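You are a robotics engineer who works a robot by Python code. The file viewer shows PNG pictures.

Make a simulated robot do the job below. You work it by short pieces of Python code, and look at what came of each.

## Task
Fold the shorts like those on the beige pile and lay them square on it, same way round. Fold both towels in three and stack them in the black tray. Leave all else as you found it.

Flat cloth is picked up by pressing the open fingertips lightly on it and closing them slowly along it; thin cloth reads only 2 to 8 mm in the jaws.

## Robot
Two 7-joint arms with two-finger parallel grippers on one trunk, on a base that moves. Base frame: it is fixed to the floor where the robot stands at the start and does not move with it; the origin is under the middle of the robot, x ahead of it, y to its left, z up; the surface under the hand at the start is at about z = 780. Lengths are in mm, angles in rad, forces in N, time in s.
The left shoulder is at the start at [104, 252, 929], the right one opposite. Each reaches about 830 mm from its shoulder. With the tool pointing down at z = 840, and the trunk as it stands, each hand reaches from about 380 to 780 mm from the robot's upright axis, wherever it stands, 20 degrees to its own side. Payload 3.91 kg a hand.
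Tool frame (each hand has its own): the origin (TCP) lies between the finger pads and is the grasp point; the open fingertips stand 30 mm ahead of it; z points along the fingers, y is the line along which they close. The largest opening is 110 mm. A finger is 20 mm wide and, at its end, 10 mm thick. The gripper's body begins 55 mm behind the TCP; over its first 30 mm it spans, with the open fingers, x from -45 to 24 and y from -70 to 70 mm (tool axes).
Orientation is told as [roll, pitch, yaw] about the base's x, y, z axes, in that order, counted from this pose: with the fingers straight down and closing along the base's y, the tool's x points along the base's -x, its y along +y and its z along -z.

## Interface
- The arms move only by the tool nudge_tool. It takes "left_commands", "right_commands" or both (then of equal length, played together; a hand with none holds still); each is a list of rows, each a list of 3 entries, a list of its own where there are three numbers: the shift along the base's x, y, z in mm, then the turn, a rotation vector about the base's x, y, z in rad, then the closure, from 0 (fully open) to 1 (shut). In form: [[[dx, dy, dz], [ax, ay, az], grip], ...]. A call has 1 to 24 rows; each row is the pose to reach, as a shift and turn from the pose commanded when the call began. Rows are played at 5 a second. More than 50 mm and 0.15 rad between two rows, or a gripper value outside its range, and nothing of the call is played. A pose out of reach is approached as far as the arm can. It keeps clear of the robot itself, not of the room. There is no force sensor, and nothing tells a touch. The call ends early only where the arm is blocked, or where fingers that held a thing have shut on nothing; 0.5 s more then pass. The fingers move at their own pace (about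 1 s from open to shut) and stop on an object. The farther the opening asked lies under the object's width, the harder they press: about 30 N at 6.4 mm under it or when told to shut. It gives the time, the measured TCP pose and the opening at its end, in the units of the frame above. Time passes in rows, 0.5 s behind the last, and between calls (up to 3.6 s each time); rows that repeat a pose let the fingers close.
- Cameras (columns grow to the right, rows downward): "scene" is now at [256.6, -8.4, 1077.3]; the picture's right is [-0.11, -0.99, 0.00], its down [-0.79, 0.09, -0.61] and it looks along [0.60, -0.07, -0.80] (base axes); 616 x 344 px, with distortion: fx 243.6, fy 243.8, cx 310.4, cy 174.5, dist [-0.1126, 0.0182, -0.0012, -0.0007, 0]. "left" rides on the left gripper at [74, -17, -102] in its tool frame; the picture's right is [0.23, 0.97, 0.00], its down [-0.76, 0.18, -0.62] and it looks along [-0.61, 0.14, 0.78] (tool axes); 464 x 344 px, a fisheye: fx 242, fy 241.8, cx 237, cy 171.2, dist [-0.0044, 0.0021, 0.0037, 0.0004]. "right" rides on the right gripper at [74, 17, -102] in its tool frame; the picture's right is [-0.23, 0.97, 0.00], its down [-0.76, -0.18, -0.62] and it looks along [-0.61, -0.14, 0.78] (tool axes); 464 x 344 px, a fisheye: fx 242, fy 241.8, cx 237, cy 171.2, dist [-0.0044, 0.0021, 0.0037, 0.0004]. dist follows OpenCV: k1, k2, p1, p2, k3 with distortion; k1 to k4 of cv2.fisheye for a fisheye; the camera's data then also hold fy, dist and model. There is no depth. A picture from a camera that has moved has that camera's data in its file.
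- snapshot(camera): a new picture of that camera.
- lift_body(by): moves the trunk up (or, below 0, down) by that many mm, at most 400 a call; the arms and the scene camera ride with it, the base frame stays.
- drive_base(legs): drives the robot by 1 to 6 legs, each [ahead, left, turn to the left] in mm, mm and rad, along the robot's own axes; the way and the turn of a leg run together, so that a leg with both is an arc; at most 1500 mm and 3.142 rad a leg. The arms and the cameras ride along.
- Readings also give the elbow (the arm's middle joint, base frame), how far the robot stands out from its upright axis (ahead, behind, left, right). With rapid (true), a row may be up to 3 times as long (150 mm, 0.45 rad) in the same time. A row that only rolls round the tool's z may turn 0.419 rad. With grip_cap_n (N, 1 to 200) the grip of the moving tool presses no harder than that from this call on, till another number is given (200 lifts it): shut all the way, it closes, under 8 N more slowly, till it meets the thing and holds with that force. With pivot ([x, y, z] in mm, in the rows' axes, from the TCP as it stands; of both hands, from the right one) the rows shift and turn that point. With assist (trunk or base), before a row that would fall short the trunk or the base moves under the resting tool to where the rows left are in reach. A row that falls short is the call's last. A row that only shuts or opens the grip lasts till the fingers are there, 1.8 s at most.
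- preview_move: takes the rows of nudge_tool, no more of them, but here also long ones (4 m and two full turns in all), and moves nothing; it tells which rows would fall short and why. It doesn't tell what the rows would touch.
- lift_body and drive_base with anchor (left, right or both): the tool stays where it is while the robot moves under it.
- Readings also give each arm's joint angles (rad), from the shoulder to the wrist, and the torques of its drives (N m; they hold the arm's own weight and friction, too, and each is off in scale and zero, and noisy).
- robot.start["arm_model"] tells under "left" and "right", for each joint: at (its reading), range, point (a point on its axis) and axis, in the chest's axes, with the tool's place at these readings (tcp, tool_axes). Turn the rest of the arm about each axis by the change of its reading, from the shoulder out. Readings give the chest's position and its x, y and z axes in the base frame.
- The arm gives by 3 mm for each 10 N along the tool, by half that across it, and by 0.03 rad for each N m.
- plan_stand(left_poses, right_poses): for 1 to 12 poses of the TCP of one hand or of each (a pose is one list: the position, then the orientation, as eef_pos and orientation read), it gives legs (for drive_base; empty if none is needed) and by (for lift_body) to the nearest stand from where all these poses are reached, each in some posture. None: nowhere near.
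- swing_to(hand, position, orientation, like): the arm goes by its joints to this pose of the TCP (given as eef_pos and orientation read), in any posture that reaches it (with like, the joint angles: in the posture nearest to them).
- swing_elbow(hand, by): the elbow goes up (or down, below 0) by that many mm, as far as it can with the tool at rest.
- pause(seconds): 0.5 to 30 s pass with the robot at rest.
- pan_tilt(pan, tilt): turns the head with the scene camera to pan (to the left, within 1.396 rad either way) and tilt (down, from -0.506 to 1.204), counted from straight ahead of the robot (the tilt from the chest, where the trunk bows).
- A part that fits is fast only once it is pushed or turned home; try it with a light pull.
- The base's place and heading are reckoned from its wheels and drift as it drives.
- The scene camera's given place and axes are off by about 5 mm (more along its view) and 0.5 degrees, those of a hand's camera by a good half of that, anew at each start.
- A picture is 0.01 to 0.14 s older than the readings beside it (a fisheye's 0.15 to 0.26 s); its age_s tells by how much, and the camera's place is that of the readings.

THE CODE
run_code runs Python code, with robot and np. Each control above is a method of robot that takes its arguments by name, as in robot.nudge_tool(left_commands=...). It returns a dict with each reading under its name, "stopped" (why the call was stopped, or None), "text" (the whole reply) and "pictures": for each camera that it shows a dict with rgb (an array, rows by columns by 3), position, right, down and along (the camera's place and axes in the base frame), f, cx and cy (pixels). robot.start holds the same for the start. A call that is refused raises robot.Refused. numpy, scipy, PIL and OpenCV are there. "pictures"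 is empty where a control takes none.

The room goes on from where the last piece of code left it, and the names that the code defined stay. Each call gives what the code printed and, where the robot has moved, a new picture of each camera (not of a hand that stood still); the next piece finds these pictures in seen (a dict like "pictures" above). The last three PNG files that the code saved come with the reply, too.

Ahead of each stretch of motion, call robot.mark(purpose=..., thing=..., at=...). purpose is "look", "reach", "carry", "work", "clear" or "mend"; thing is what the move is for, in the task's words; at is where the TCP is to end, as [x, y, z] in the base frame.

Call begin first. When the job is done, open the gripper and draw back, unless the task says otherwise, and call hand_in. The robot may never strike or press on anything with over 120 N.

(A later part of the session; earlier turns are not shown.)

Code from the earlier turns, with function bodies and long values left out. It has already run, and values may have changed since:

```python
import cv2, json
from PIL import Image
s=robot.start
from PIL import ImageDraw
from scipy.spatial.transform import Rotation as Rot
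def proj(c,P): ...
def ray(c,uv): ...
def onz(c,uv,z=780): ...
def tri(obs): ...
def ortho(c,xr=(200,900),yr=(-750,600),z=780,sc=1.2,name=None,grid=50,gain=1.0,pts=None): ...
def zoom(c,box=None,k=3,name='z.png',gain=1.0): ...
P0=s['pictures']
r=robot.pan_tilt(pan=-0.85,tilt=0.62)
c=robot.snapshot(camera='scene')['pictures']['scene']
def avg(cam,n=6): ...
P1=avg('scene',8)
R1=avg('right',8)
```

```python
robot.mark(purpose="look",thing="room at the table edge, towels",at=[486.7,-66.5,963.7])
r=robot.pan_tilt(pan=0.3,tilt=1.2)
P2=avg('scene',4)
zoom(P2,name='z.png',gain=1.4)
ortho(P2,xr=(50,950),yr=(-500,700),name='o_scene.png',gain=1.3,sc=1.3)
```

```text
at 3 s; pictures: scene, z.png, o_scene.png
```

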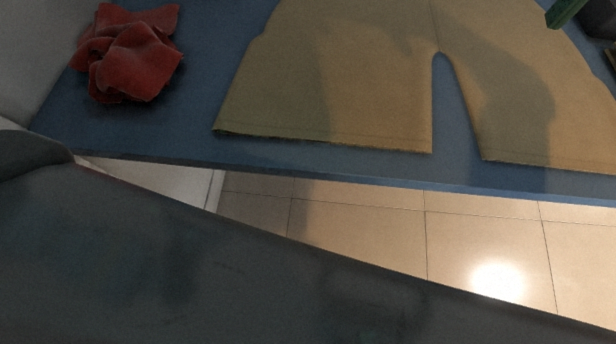

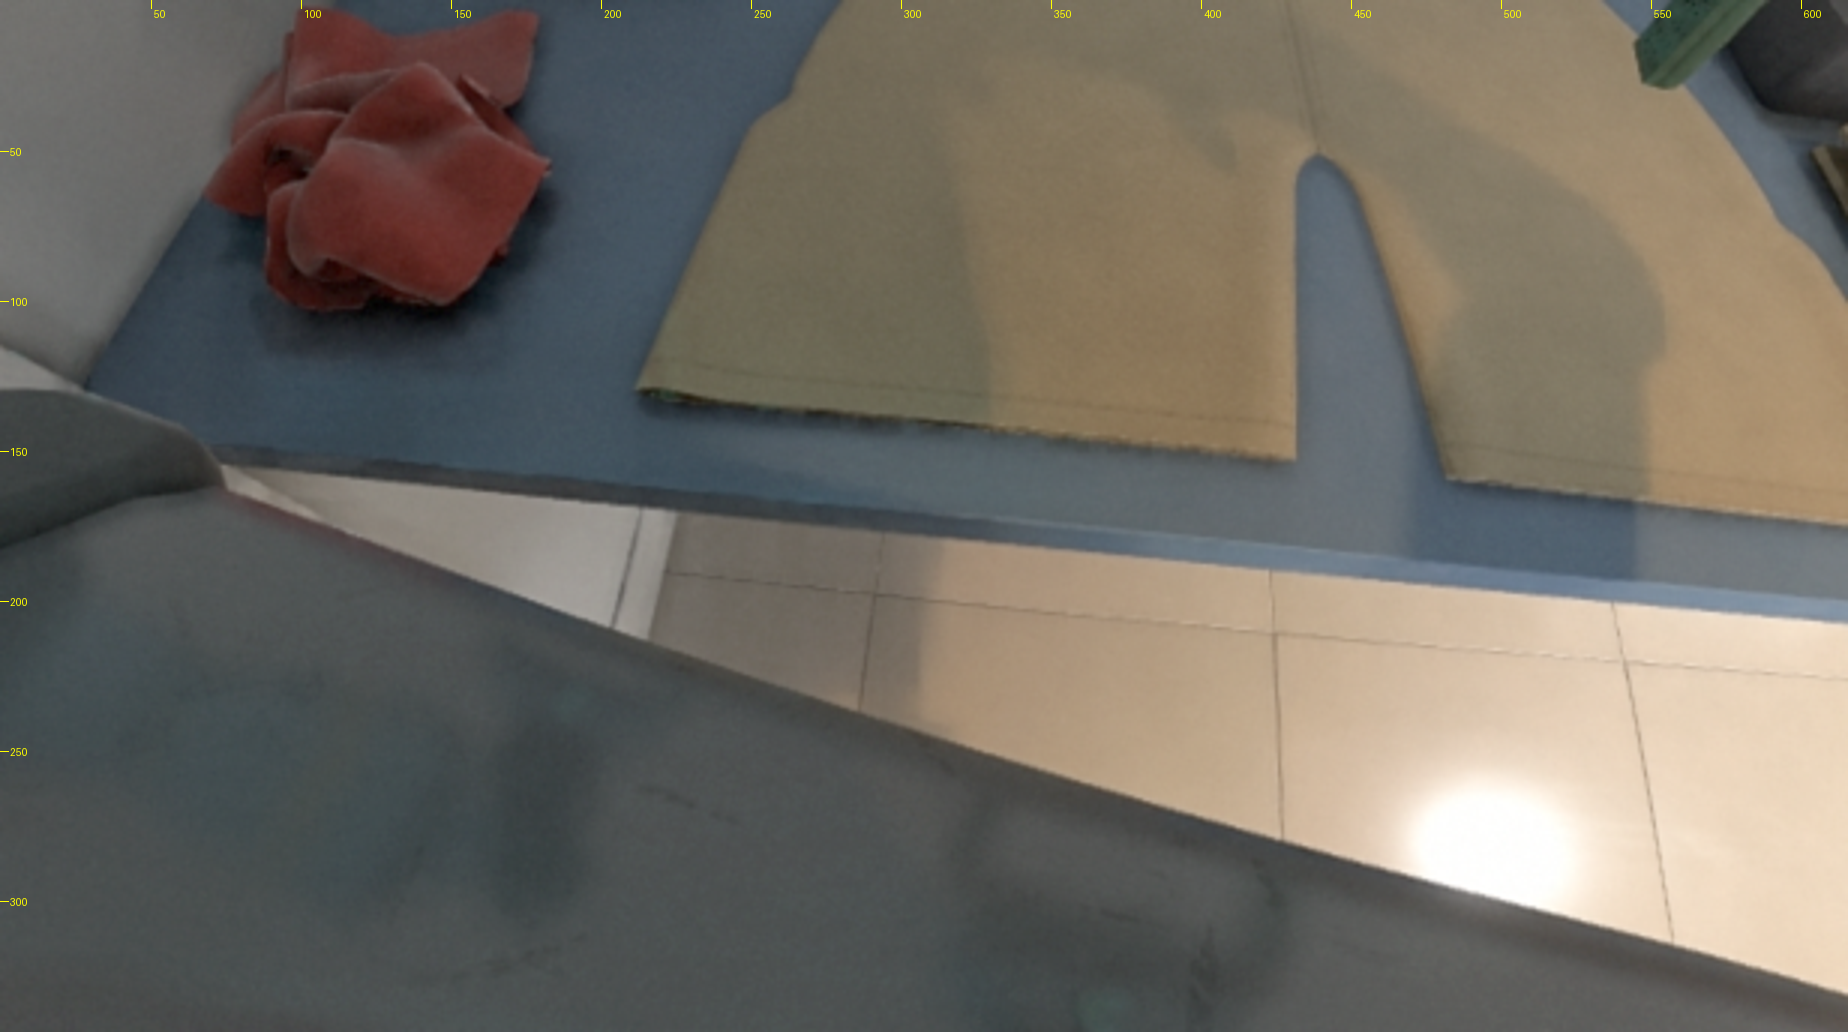

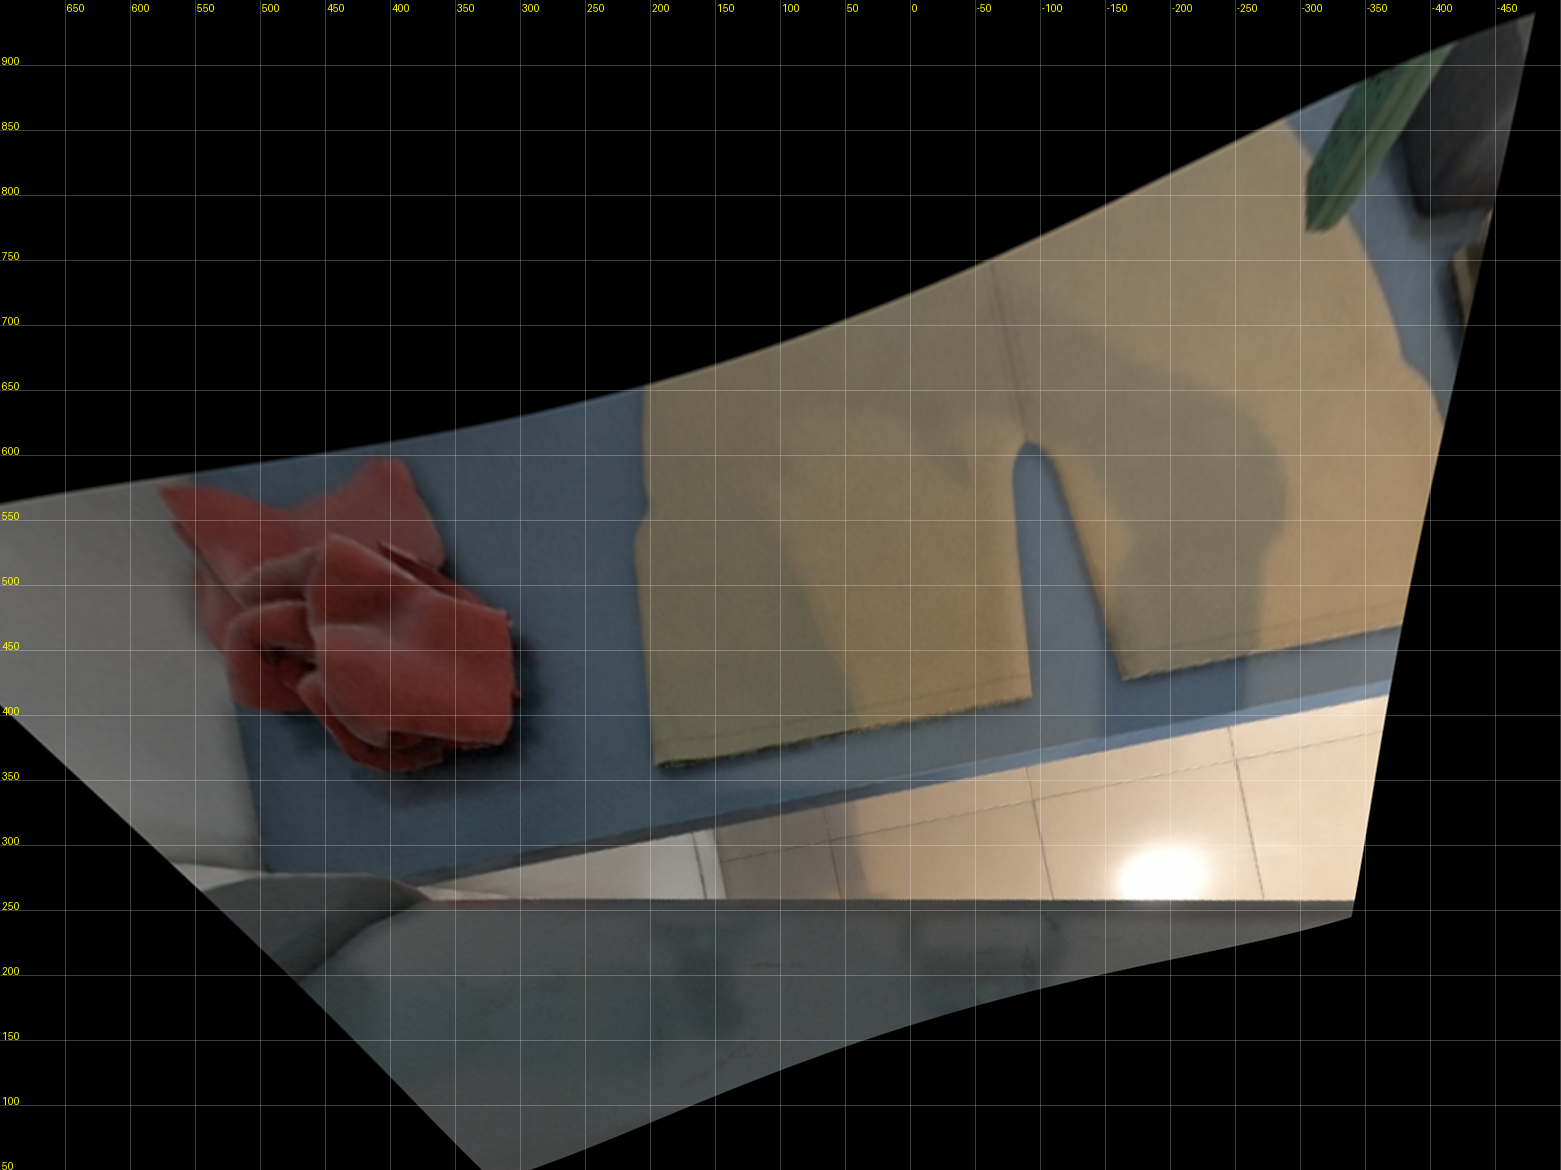

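```python
L1=avg('left',8)
zoom(R1,(130,0,330,180),k=6,name='z1.png',gain=1.4)
zoom(P2,(400,20,520,180),k=7,name='z2.png',gain=1.4)
zoom(P0['scene'],(120,100,420,290),k=5,name='z3.png',gain=1.4)
```

```text
at 3 s; pictures: z1.png, z2.png, z3.png
```

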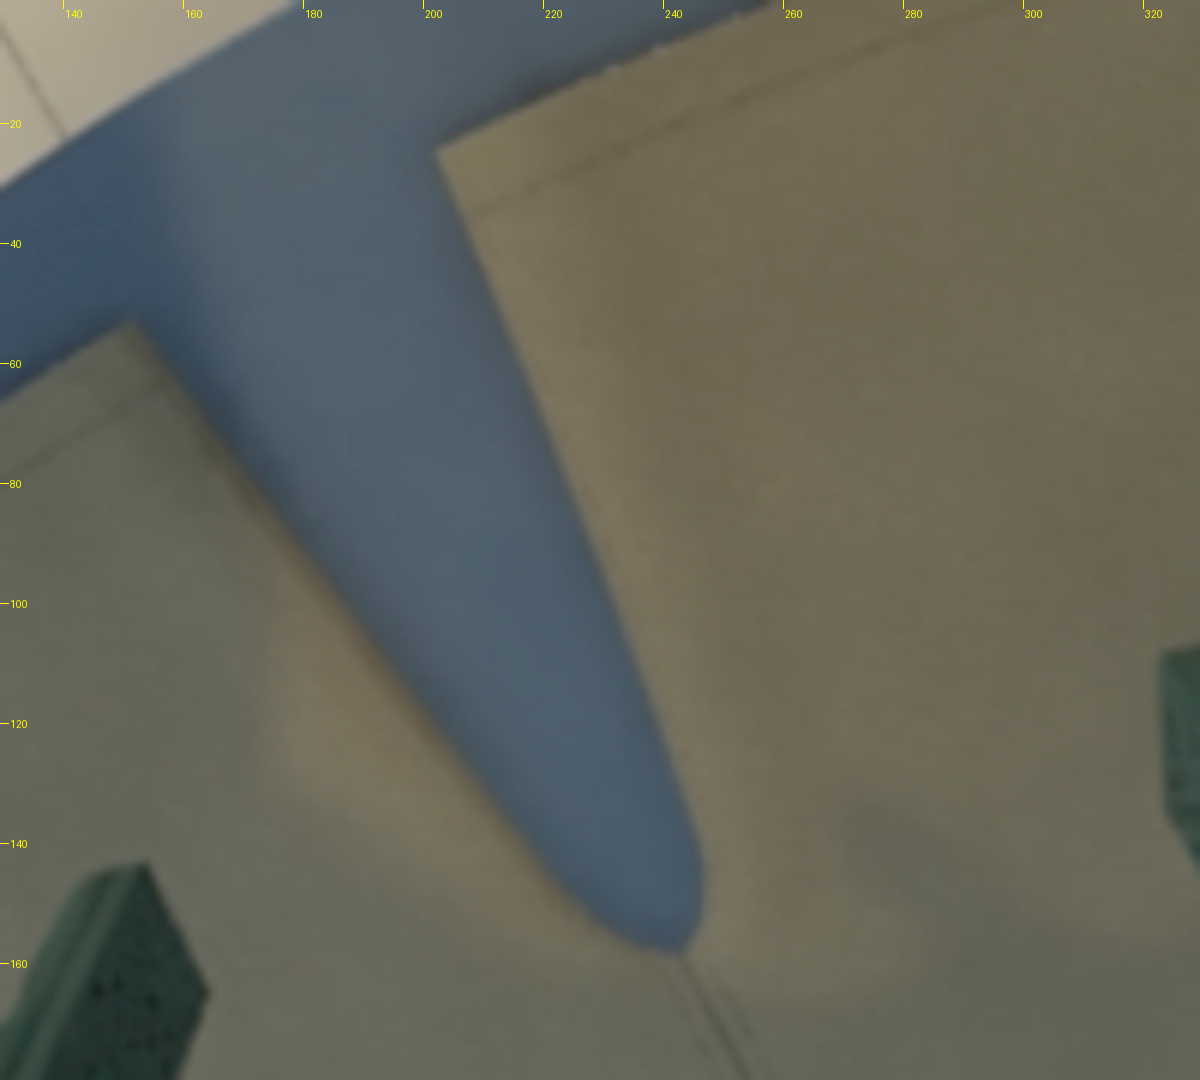

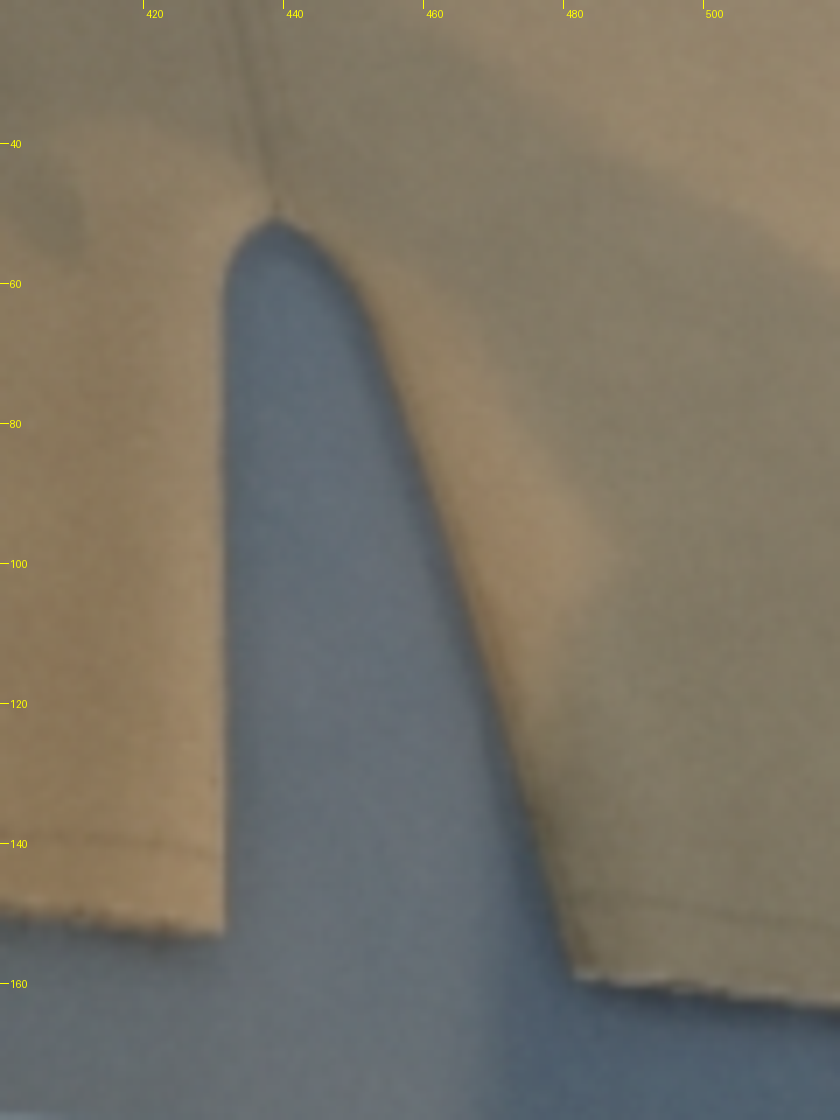

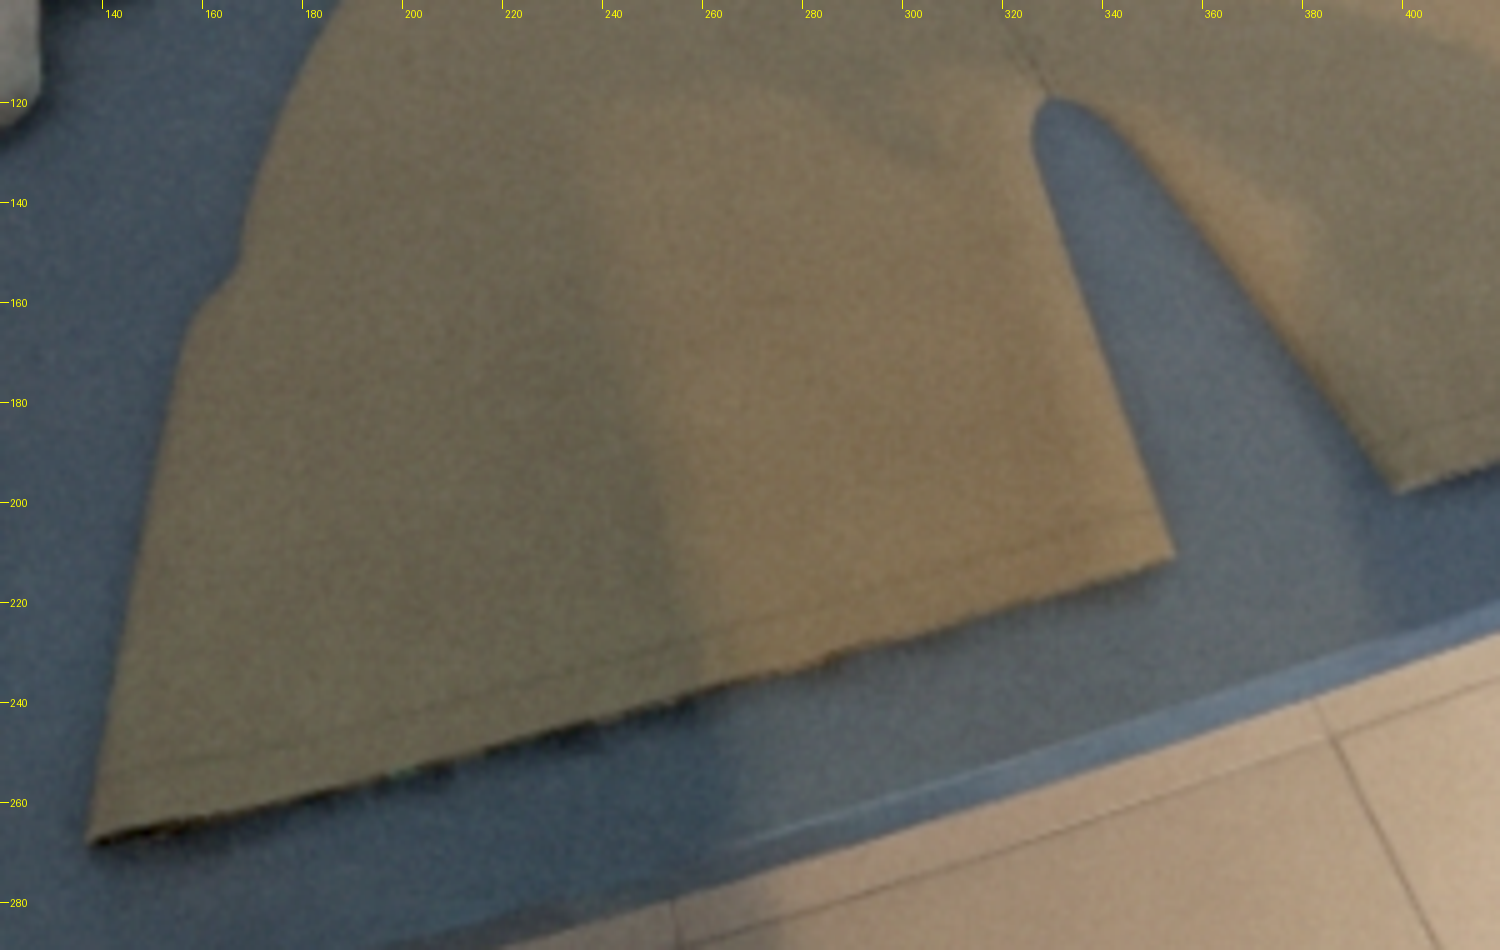

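```python
S0=P0['scene']
F={'crotch':[(S0,(329.6,119.2)),(R1,(243,158.5)),(P2,(439,51)),(P1,(149.5,243.5))],
 'inL':[(S0,(354.5,210.8)),(R1,(202,24.3)),(P2,(431.7,152.8)),(P1,(211,326))],
 'inR':[(S0,(399,198)),(R1,(151.8,52.7)),(P2,(481.5,159.3)),(P1,(247.5,283.7))],
 'outR':[(S0,(533,153)),(R1,(34.7,144.8)),(P1,(333.5,179.5))],
 'outL':[(S0,(137,268)),(P2,(212,129.5))],
 'redc':[(S0,(78.5,148)),(P2,(178.5,4.5)),(L1,(351,78.5))],
 'greyc':[(S0,(148,94)),(L1,(242,166)),]}
for k,o in F.items():
    P,e=tri(o);print(k,P.round(1),e,[onz(c,uv,785)[0][:2].round(1).tolist() for c,uv in o])
for c in (S0,P1,P2): print(c['position'],c['along'],c['right'])
```

```text
crotch [607.2 -83.3 783.6] [[0.0, -1.9], [1.7, -3.9], [-2.7, -1.5], [4.4, -2.8]] [[600.2, -82.0], [612.3, -86.9], [603.6, -87.5], [605.1, -75.3]]
inL [417.1 -87.9 777.8] [[-0.5, -2.6], [1.4, -4.8], [-4.9, -2.0], [6.2, -5.5]] [[409.2, -85.8], [422.0, -89.9], [411.5, -91.9], [412.9, -78.0]]
inR [ 430.8 -157.6  776.7] [[-1.2, -2.5], [-0.1, -4.7], [-5.2, -2.6], [5.2, -4.3]] [[421.7, -153.9], [435.8, -156.5], [423.5, -159.9], [426.0, -146.1]]
outR [ 487.4 -436.   781.5] [[-4.1, -1.3], [-0.0, -2.4], [2.1, -2.2]] [[480.9, -437.7], [490.5, -435.2], [483.4, -422.4]]
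outL [343.5 170.2 821. ] [[0.8, 0.5], [-0.6, -0.6]] [[356.3, 196.5], [359.2, 192.2]]
redc [583.7 376.  788.4] [[3.2, -1.3], [1.7, 0.6], [7.2, -1.3]] [[585.1, 386.1], [589.3, 385.3], [588.6, 370.1]]
greyc [719.9 281.5 797.8] [[1.3, -1.4], [2.7, -1.9]] [[736.3, 296.3], [732.7, 281.6]]
[ 256.6   -8.4 1077.3] [ 0.6016 -0.0667 -0.796 ] [-0.1102 -0.9939  0.    ]
[ 240.3  -68.2 1102.6] [ 0.5365 -0.6125 -0.5805] [-0.7522 -0.6589  0.    ]
[ 235.2   17.  1058.5] [ 0.3461  0.1073 -0.932 ] [ 0.2961 -0.9552  0.    ]
at 3 s; pictures: none, as the robot has not moved
```

```python
R_DOWN=np.diag([-1.,1,-1])
def Rof(o): return Rot.from_euler('xyz',o).as_matrix()@R_DOWN
def eul(R): return Rot.from_matrix(R@R_DOWN.T).as_euler('xyz')
def tips(st,h):
    p=np.array(st[h+'_eef_pos']);R=Rof(st[h+'_orientation']);w=st[h+'_gripper_width']/2
    return np.array([p+R@np.array([x,y,30]) for y in(-w,w) for x in (10,-10)])
for nm,c,h in (('R',R1,'right'),('L',L1,'left'),('S0r',S0,'right'),('S0l',S0,'left'),('P1r',P1,'right'),('P2r',P2,'right')):
    print(nm,proj(c,tips(s,h))[0].round(1).tolist())
def mosaic(items,k=10,r=25,name='m.png',gain=1.8):
    W=2*r*k; n=len(items); cols=min(n,4); rows=(n+cols-1)//cols
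    I=Image.new('RGB',(W*cols,W*rows))
    for i,(c,uvs) in enumerate(items):
        uvs=np.atleast_2d(uvs);m=uvs.mean(0).round().astype(int)
        im=Image.fromarray(np.clip(255*(c['rgb']/255.)**(1/gain),0,255).astype(np.uint8)).crop((m[0]-r,m[1]-r,m[0]+r,m[1]+r)).resize((W,W),Image.BICUBIC)
        D=ImageDraw.Draw(im)
        for u,v in uvs:
            x=(u-(m[0]-r)+.5)*k;y=(v-(m[1]-r)+.5)*k;D.ellipse([x-3,y-3,x+3,y+3],outline=(255,0,0))
        D.text((3,3),f"{m[0]-r},{m[1]-r}",fill=(255,255,0))
        I.paste(im,((i%cols)*W,(i//cols)*W))
    I.save(name)
it=[]
for c,h in ((R1,'right'),(L1,'left'),(S0,'right'),(S0,'left'),(P1,'right')):
    q=proj(c,tips(s,h))[0]; it+=[(c,q[:2]),(c,q[2:])]
it.append((P2,proj(P2,tips(s,'right'))[0][:2]))
mosaic(it,k=9)
```

```text
R [[152.5, 138.1], [163.9, 161.7], [321.3, 103.1], [322.8, 131.0]]
L [[153.2, 104.3], [151.7, 132.1], [321.9, 139.5], [310.5, 163.0]]
S0r [[392.3, 84.2], [386.6, 74.3], [289.6, 88.9], [288.7, 78.5]]
S0l [[151.3, 70.7], [155.4, 64.3], [85.8, 79.1], [91.7, 72.5]]
P1r [[179.8, 196.5], [172.4, 188.8], [67.9, 254.6], [64.8, 242.1]]
P2r [[540.6, 25.2], [537.9, 11.8], [421.7, -9.2], [423.4, -20.6]]
at 3 s; pictures: m.png
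```

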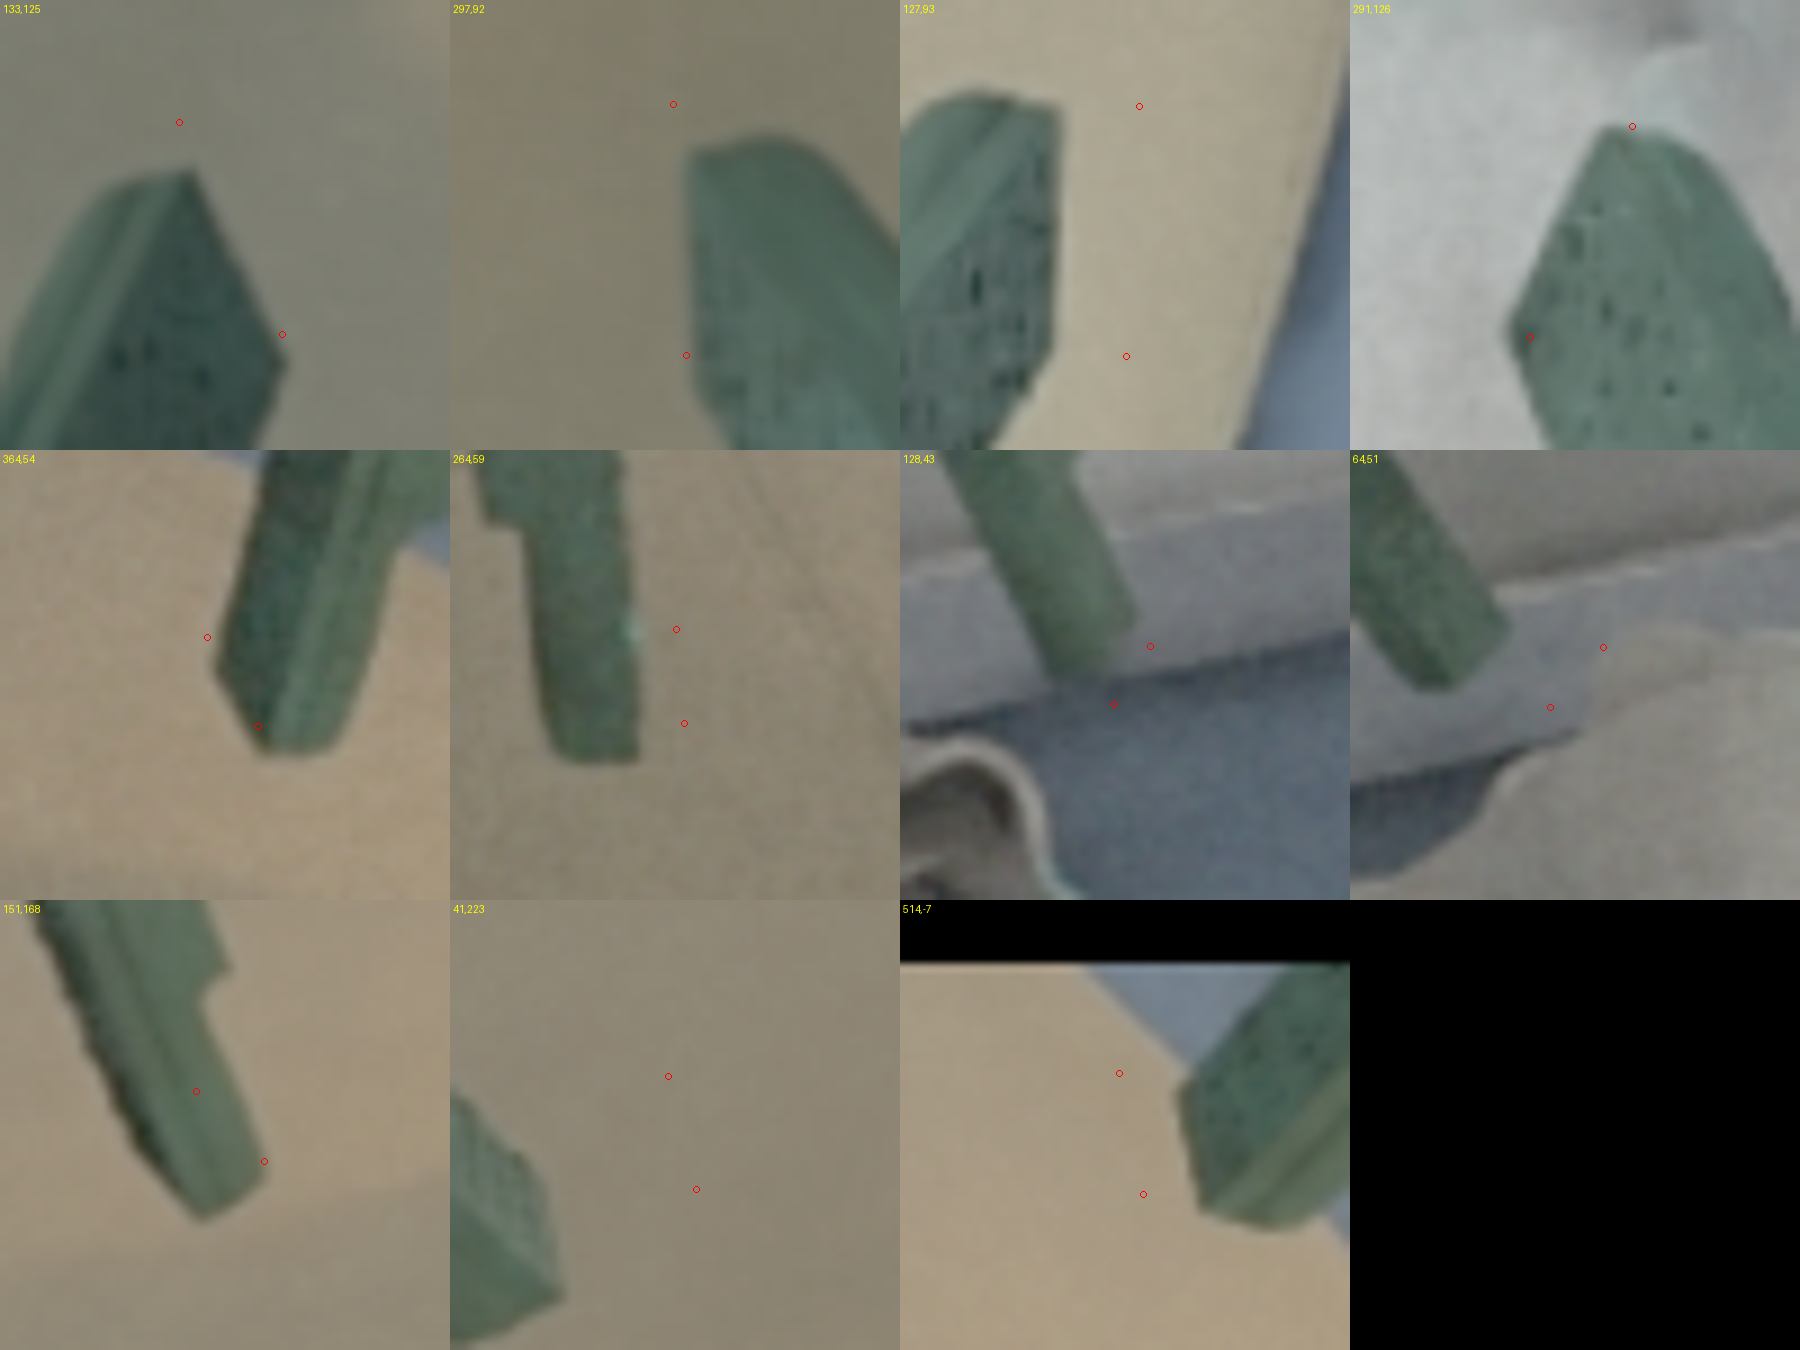

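```python
from scipy.optimize import least_squares
def corr(c,p):
    M=np.stack([c['right'],c['down'],c['along']],1)
    U,_,Vt=np.linalg.svd(M);M=U@Vt
    d=dict(c);d['position']=c['position']+M@p[:3]
    M2=M@Rot.from_rotvec(p[3:6]).as_matrix()
    d['right'],d['down'],d['along']=M2.T
    return d
TO=[(R1,'right','right',0,(153.9,143.4)),(R1,'right','right',1,(164.5,164.7)),(R1,'right','right',2,(322.9,108.2)),(R1,'right','right',3,(323.5,134.8)),
(L1,'left','left',0,(144.4,104.5)),(L1,'left','left',1,(143.5,131.4)),(L1,'left','left',2,(318.6,139.7)),(L1,'left','left',3,(307.7,162.2)),
(S0,'scene','right',0,(392.7,87.4)),(S0,'scene','right',1,(387.3,77.6)),(S0,'scene','right',2,(284.5,93.2)),
(S0,'scene','left',0,(144.7,68.2)),(S0,'scene','left',2,(74.9,77.2)),(S0,'scene','left',3,(81.3,70.3)),
(P1,'scene','right',0,(172.7,203.3)),(P1,'scene','right',2,(53.3,266.7)),(P1,'scene','right',3,(51.1,254.7)),
(P2,'scene','right',0,(546.8,27.2)),(P2,'scene','right',1,(544.3,14.2))]
camof={id(S0):'scene',id(P1):'scene',id(P2):'scene',id(R1):'right',id(L1):'left'}
names=list(F); flat=['crotch','inL','inR','outR','outL']
def unpack(x):
    return dict(scene=x[0:6],left=x[6:12],right=x[12:18]),dict(left=x[18:21],right=x[21:24]),x[24],x[25],x[26:].reshape(-1,3)
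def res(x):
    m,a,zt,hw,pts=unpack(x);r=[]
    r+=list(m['scene'][:3]/[5,5,8])+list(m['scene'][3:]/0.008)
    for h in('left','right'): r+=list(m[h][:3]/[3,3,4])+list(m[h][3:]/0.005)+list(a[h]/2.5)
    r.append((hw-10)/1.)
    def cc(c,n):
        d=corr(c,m[n])
        if n!='scene': d['position']=d['position']+a[n]
        return d
    for c,n,h,i,uv in TO:
        p=np.array(s[h+'_eef_pos']);R=Rof(s[h+'_orientation'])
        T=p+R@np.array([[hw,-hw][i%2],[-55,55][i//2],30])+a[h]
        r+=list((proj(cc(c,n),T)[0]-uv)/0.7)
    for k,P in zip(names,pts):
        for c,uv in F[k]: r+=list((proj(cc(c,camof[id(c)]),P)[0]-uv)/0.7)
        if k in flat: r.append((P[2]-zt)/1.5)
    return np.array(r)
x0=np.r_[np.zeros(24),783,10,np.array([tri(F[k])[0] for k in names]).ravel()]
so=least_squares(res,x0,x_scale='jac');m,a,zt,hw,pts=unpack(so.x)
np.set_printoptions(suppress=True,precision=4,linewidth=160)
print(m,a,zt,hw);print(dict(zip(names,pts.round(1))));print(np.round(so.fun,1))
print('sd',np.sqrt(np.diag(np.linalg.inv(so.jac.T@so.jac)))[:26])
MOUNT=m
```

```text
{'scene': array([ 3.3202, -4.6755, 10.8153, -0.0003,  0.005 , -0.0004]), 'left': array([ 3.8068, -0.6258,  4.7135, -0.0016, -0.0004,  0.0023]), 'right': array([-0.2988, -2.5295, -0.3456,  0.0013, -0.0024, -0.0023])} {'left': array([-0.0525, -1.9621,  3.2874]), 'right': array([-4.1866, -0.5121, -1.2309])} 785.7835027876275 9.34625442977548
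{'crotch': array([603.3, -87.5, 785.3]), 'inL': array([415. , -90.3, 786.1]), 'inR': array([ 428.1, -157.3,  784.9]), 'outR': array([ 483.5, -432.6,  786.6]), 'outL': array([363.9, 184.5, 786. ]), 'redc': array([591.1, 374.4, 781.4]), 'greyc': array([735.9, 283.8, 783.2])}
[ 0.7 -0.9  1.4 -0.   0.6 -0.1  1.3 -0.2  1.2 -0.3 -0.1  0.5 -0.  -0.8  1.3 -0.1 -0.8 -0.1  0.3 -0.5 -0.5 -1.7 -0.2 -0.5 -0.7  0.1 -0.7  0.2  0.  -0.5  0.8
  0.4 -0.3  0.1  0.   0.3 -0.4 -0.  -0.   0.1  0.2  0.1  0.5 -0.3  0.4  0.5 -0.7 -1.7  0.   1.3 -0.4  0.7  0.3 -0.4  0.9  0.1  0.1 -0.4 -1.2  0.5  0.3 -0.1
 -0.2  0.3 -0.4  0.1  0.   0.5 -0.6  0.1  1.2 -0.3  0.3  0.1  0.3 -0.1 -0.3 -0.1  0.3 -0.3  0.2 -0.1 -0.2 -0.8 -0.3 -0.1 -0.7 -0.1  0.4 -0.6 -1.   1.  -0.
  0.6  0.8 -0.8  0.6  0.8 -0.1 -0.9 -0.1  0.1 -0.2  0.   0.1  0.  -0.1  0.  -0.5  0.6 -0.4  0.3]
sd [1.2756 1.2394 1.2237 0.0027 0.0024 0.002  0.7768 0.7287 0.6301 0.0047 0.0043 0.0032 0.6397 0.7174 0.6543 0.0044 0.0033 0.0026 2.0368 1.8758 1.7917 1.3948
 1.1836 1.5712 2.7693 0.1622]
at 3 s; pictures: none, as the robot has not moved
```

```python
def fix(c,n): return corr(c,MOUNT[n])
def snap(n,k=4): return fix(avg(n,k),n)
S0c,P1c,P2c,R1c,L1c=fix(S0,'scene'),fix(P1,'scene'),fix(P2,'scene'),fix(R1,'right'),fix(L1,'left')
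print(onz(P2c,[(120,152.5),(300,169),(450,183),(600,198)],780).round(1))
TA=0.195
def Rz(a): return Rot.from_euler('z',a).as_matrix()
OFF=np.zeros(3)   # odometry drift correction
def T2B(p): return (np.asarray(p,float))@Rz(TA).T+OFF
def B2T(p): return (np.asarray(p,float)-OFF)@Rz(TA)
def camT(c):
    d=dict(c);d['position']=B2T(c['position'])
    for k in('right','down','along'): d[k]=c[k]@Rz(TA)
    return d
ortho(camT(S0c),xr=(300,1000),yr=(-900,500),z=783,name='o1.png',gain=1.4,sc=1.3)
ortho(camT(P2c),xr=(250,800),yr=(-700,600),z=780,name='o2.png',gain=1.4,sc=1.3)
ortho(camT(P1c),xr=(300,1000),yr=(-1000,-200),z=800,name='o3.png',gain=1.4,sc=1.5);
```

```text
[[ 299.6  295.4  780. ]
 [ 347.8   60.   780. ]
 [ 384.6 -120.6  780. ]
 [ 427.8 -339.6  780. ]]
at 3 s; pictures: o1.png, o2.png, o3.png
```

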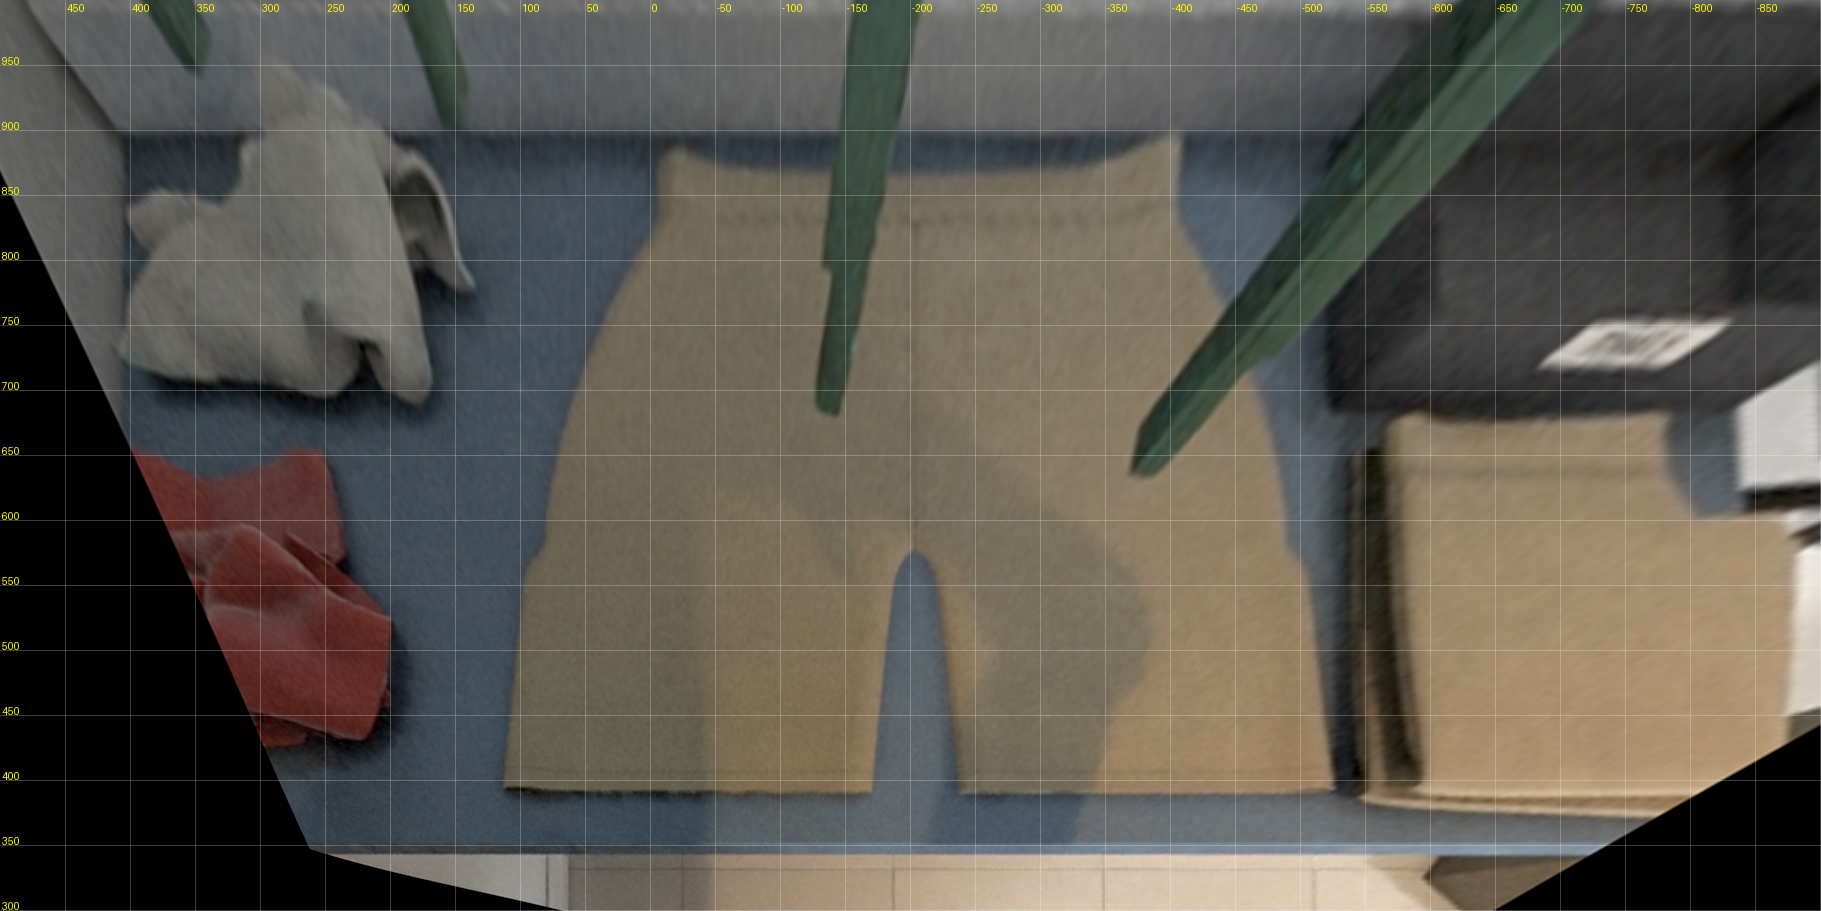

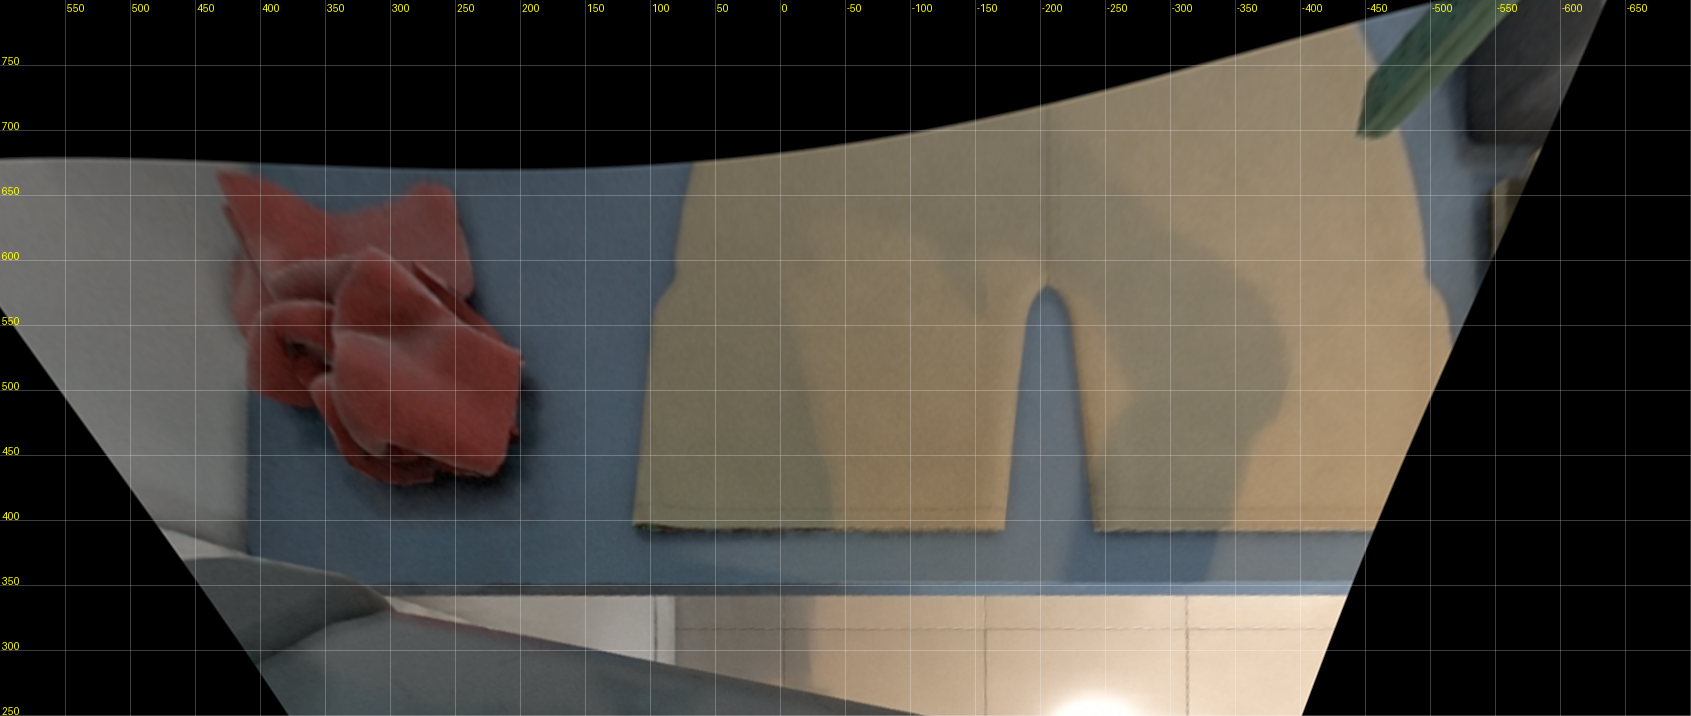

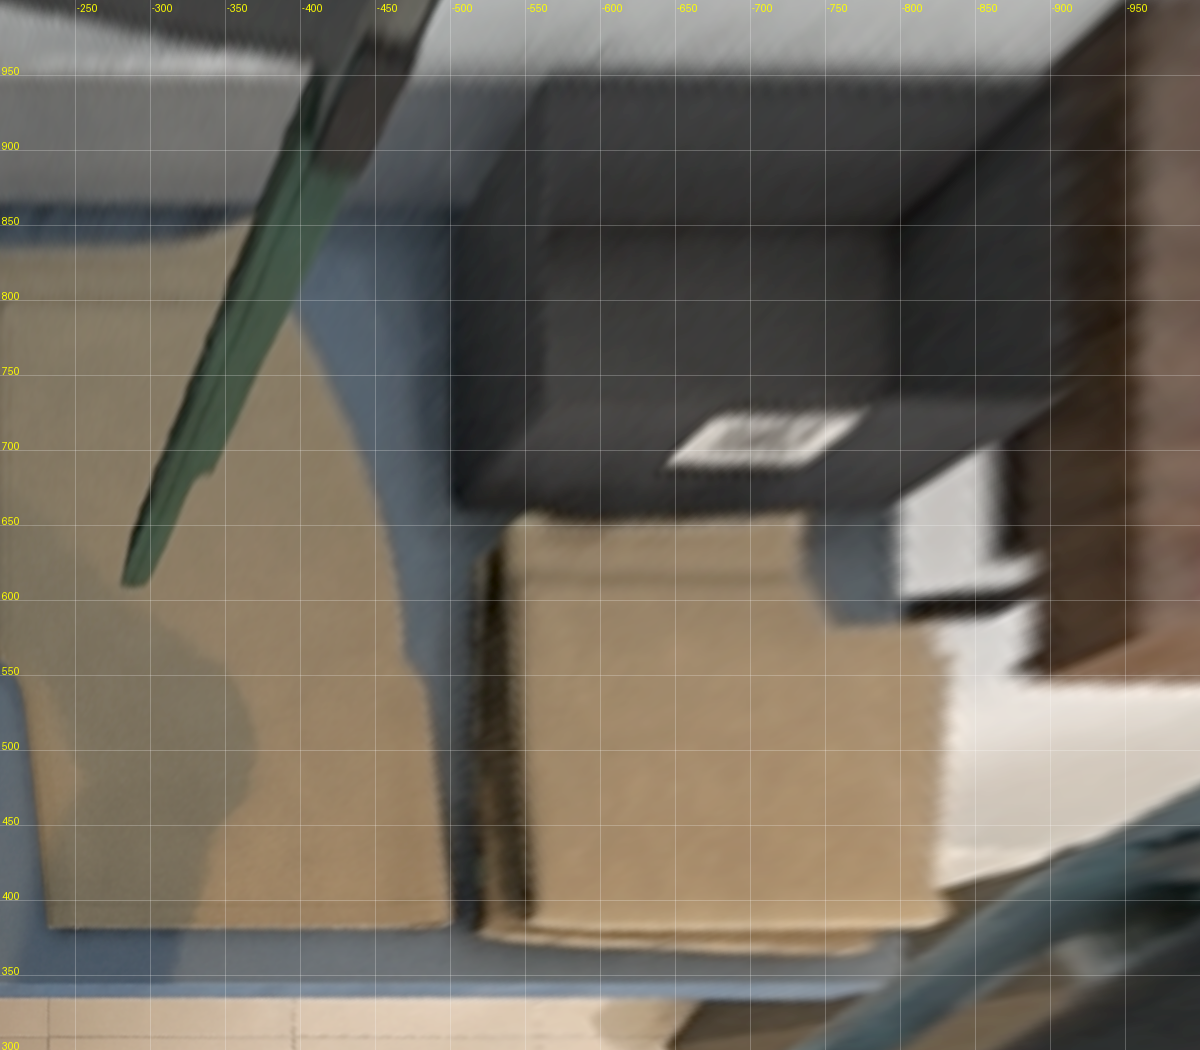

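```python
AM=s['arm_model']
def fk(h,q):
    A=AM[h];R=np.eye(3);t=np.zeros(3);pts=[]
    for i in range(7):
        p=np.array(A['point'][i]);ax=np.array(A['axis'][i]);ax=ax/np.linalg.norm(ax)
        pts.append(R@p+t)
        Ri=Rot.from_rotvec(ax*(q[i]-A['at'][i])).as_matrix()
        t=t+R@(p-Ri@p);R=R@Ri
    return R@np.array(A['tcp'])+t,R@np.array(A['tool_axes']).T,np.array(pts)
def chest(st): return np.array(st['chest position']),np.array(st['chest axes']).T
cp,cR=chest(s)
for h in('left','right'):
    p,R,pts=fk(h,s[h+'_joint angles']);print(cp+cR@p,eul(cR@R));print((pts@cR.T+cp).round(0))
# largest shoulder-wrist distance
for q4 in (0.035,0.2,0.4,0.6,1.0,2.0,2.5):
    q=list(AM['left']['at']);q[3]=q4;p,R,pts=fk('left',q);print(q4,np.linalg.norm(pts[5]-pts[1]).round(0))
def Rtool(yaw=0,pitch=0,roll=0):
    # yaw about z; pitch>0: fingers point ahead; roll>0: fingers point to the left
    return Rz(yaw)@Rot.from_euler('x',roll).as_matrix()@Rot.from_euler('y',-pitch).as_matrix()@R_DOWN
print(Rtool(0,.5,0)[:,2],Rtool(0,0,.5)[:,2])
def pose(pT,R): return list(T2B(pT))+list(eul(Rz(TA)@R))
try:
    r=robot.plan_stand(left_poses=[pose([420,100,810],Rtool())],right_poses=[pose([830,-10,810],Rtool(0,.6))]);print(r)
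    r=robot.plan_stand(left_poses=[pose([420,-510,810],Rtool())],right_poses=[pose([830,-400,810],Rtool(0,.6))]);print(r)
    r=robot.plan_stand(left_poses=[pose([420,100,810],Rtool()),pose([420,-510,810],Rtool())],right_poses=[pose([830,-10,810],Rtool(0,.6)),pose([830,-400,810],Rtool(0,.6))]);print(r)
except Exception as e: print(e)
```

```text
[628.5227 251.2758 926.5426] [ 0.0019  0.0076 -0.0035]
[[ 104.  182.  929.]
 [ 104.  252.  929.]
 [ 180.  306.  965.]
 [ 373.  409. 1052.]
 [ 465.  374. 1080.]
 [ 630.  251. 1117.]
 [ 629.  251. 1062.]]
[487.1506 -66.6538 963.7989] [ 0.0047 -0.0048 -0.0057]
[[ 104. -182.  929.]
 [ 104. -252.  929.]
 [ 188. -289.  969.]
 [ 392. -349. 1070.]
 [ 439. -265. 1105.]
 [ 486.  -68. 1154.]
 [ 486.  -67. 1099.]]
0.035 641.0
0.2 643.0
0.4 639.0
0.6 629.0
1.0 591.0
2.0 397.0
2.5 260.0
[ 0.4794  0.     -0.8776] [ 0.      0.4794 -0.8776]
{'stopped': None, 'text': 'legs: [[75.0, 0.0, 0.0], [0.0, 0.0, 0.524]]\nby: 0.0', 'legs': [[75.0, 0.0, 0.0], [0.0, 0.0, 0.524]], 'by': 0.0, 'pictures': {}}
{'stopped': None, 'text': 'legs: [[300.0, -300.0, 0.0]]\nby: 200.0', 'legs': [[300.0, -300.0, 0.0]], 'by': 200.0, 'pictures': {}}
{'stopped': None, 'text': 'legs: None\nby: None', 'legs': None, 'by': None, 'pictures': {}}
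at 3 s; pictures: scene
```

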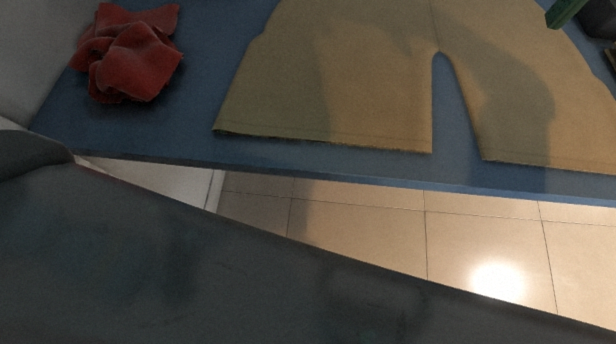

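```python
robot.mark(purpose="look",thing="room above the table",at=[486.7,-66.5,963.7])
r=robot.pan_tilt(pan=0.1,tilt=0.25)
P3=snap('scene',3)
zoom(P3,name='z.png',gain=1.3,k=2)
```

```text
at 5 s; pictures: scene, z.png
```

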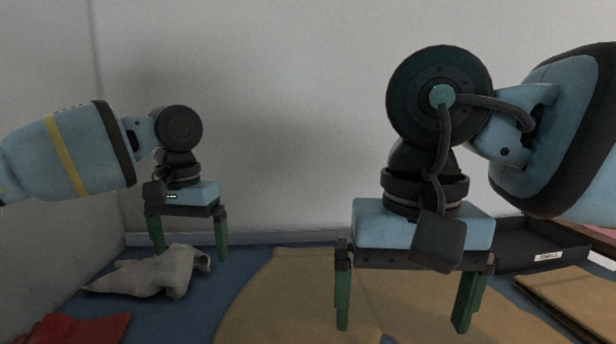

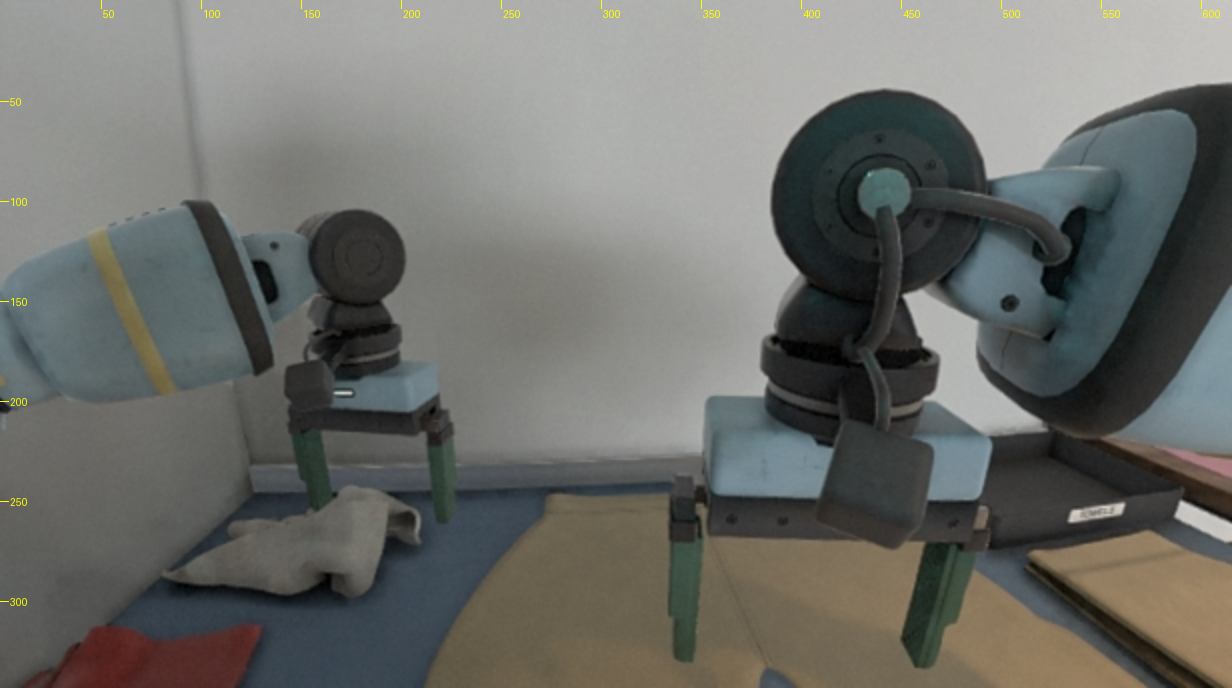

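```python
robot.mark(purpose="reach",thing="shorts",at=[486.7,-66.5,963.7])
r=robot.lift_body(by=190,anchor='both');print(r['text'])
r=robot.pan_tilt(pan=-0.1,tilt=0.95);st=r
P4=snap('scene',4)
ortho(camT(P4),xr=(200,950),yr=(-900,500),z=783,name='o1.png',gain=1.4,sc=1.3);print(P4['position'])
```

```text
clock: 8.4
left_eef_pos: [628.3, 251.5, 925.4]
left_orientation: [0.002, 0.009, -0.005]
left_gripper_width: 110.0
left_joint angles: [2.26, 0.548, -1.913, 1.206, 1.813, -1.414, 0.604]
left_joint torques: [23.35, 0.93, 7.09, -0.7, 0.15, 0.08, -0.03]
left_elbow: [363.9, 401.0, 1159.1]
right_eef_pos: [486.8, -66.2, 963.0]
right_orientation: [0.002, -0.003, -0.005]
right_gripper_width: 110.0
right_joint angles: [2.278, 0.405, -1.709, 1.742, -1.398, 1.482, -1.819]
right_joint torques: [19.36, 0.81, 8.06, -1.31, 0.15, 0.17, -0.01]
right_elbow: [380.0, -355.9, 1174.1]
trunk travel left (down, up): [-379.0, 135.0]
robot x, y, heading: [0.8, 0.3, 0.003]
stands out: [680.0, 300.0, 480.0, 420.0]
chest position: [51.0, -0.0, 1123.3]
chest axes: [[0.8768, 0.0, -0.4809], [0.0, 1.0, 0.0], [0.4809, 0.0, 0.8768]]
head pan, tilt: [0.099, 0.251]
[ 207.0176  -11.5902 1266.1157]
at 10 s; pictures: scene, o1.png
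```

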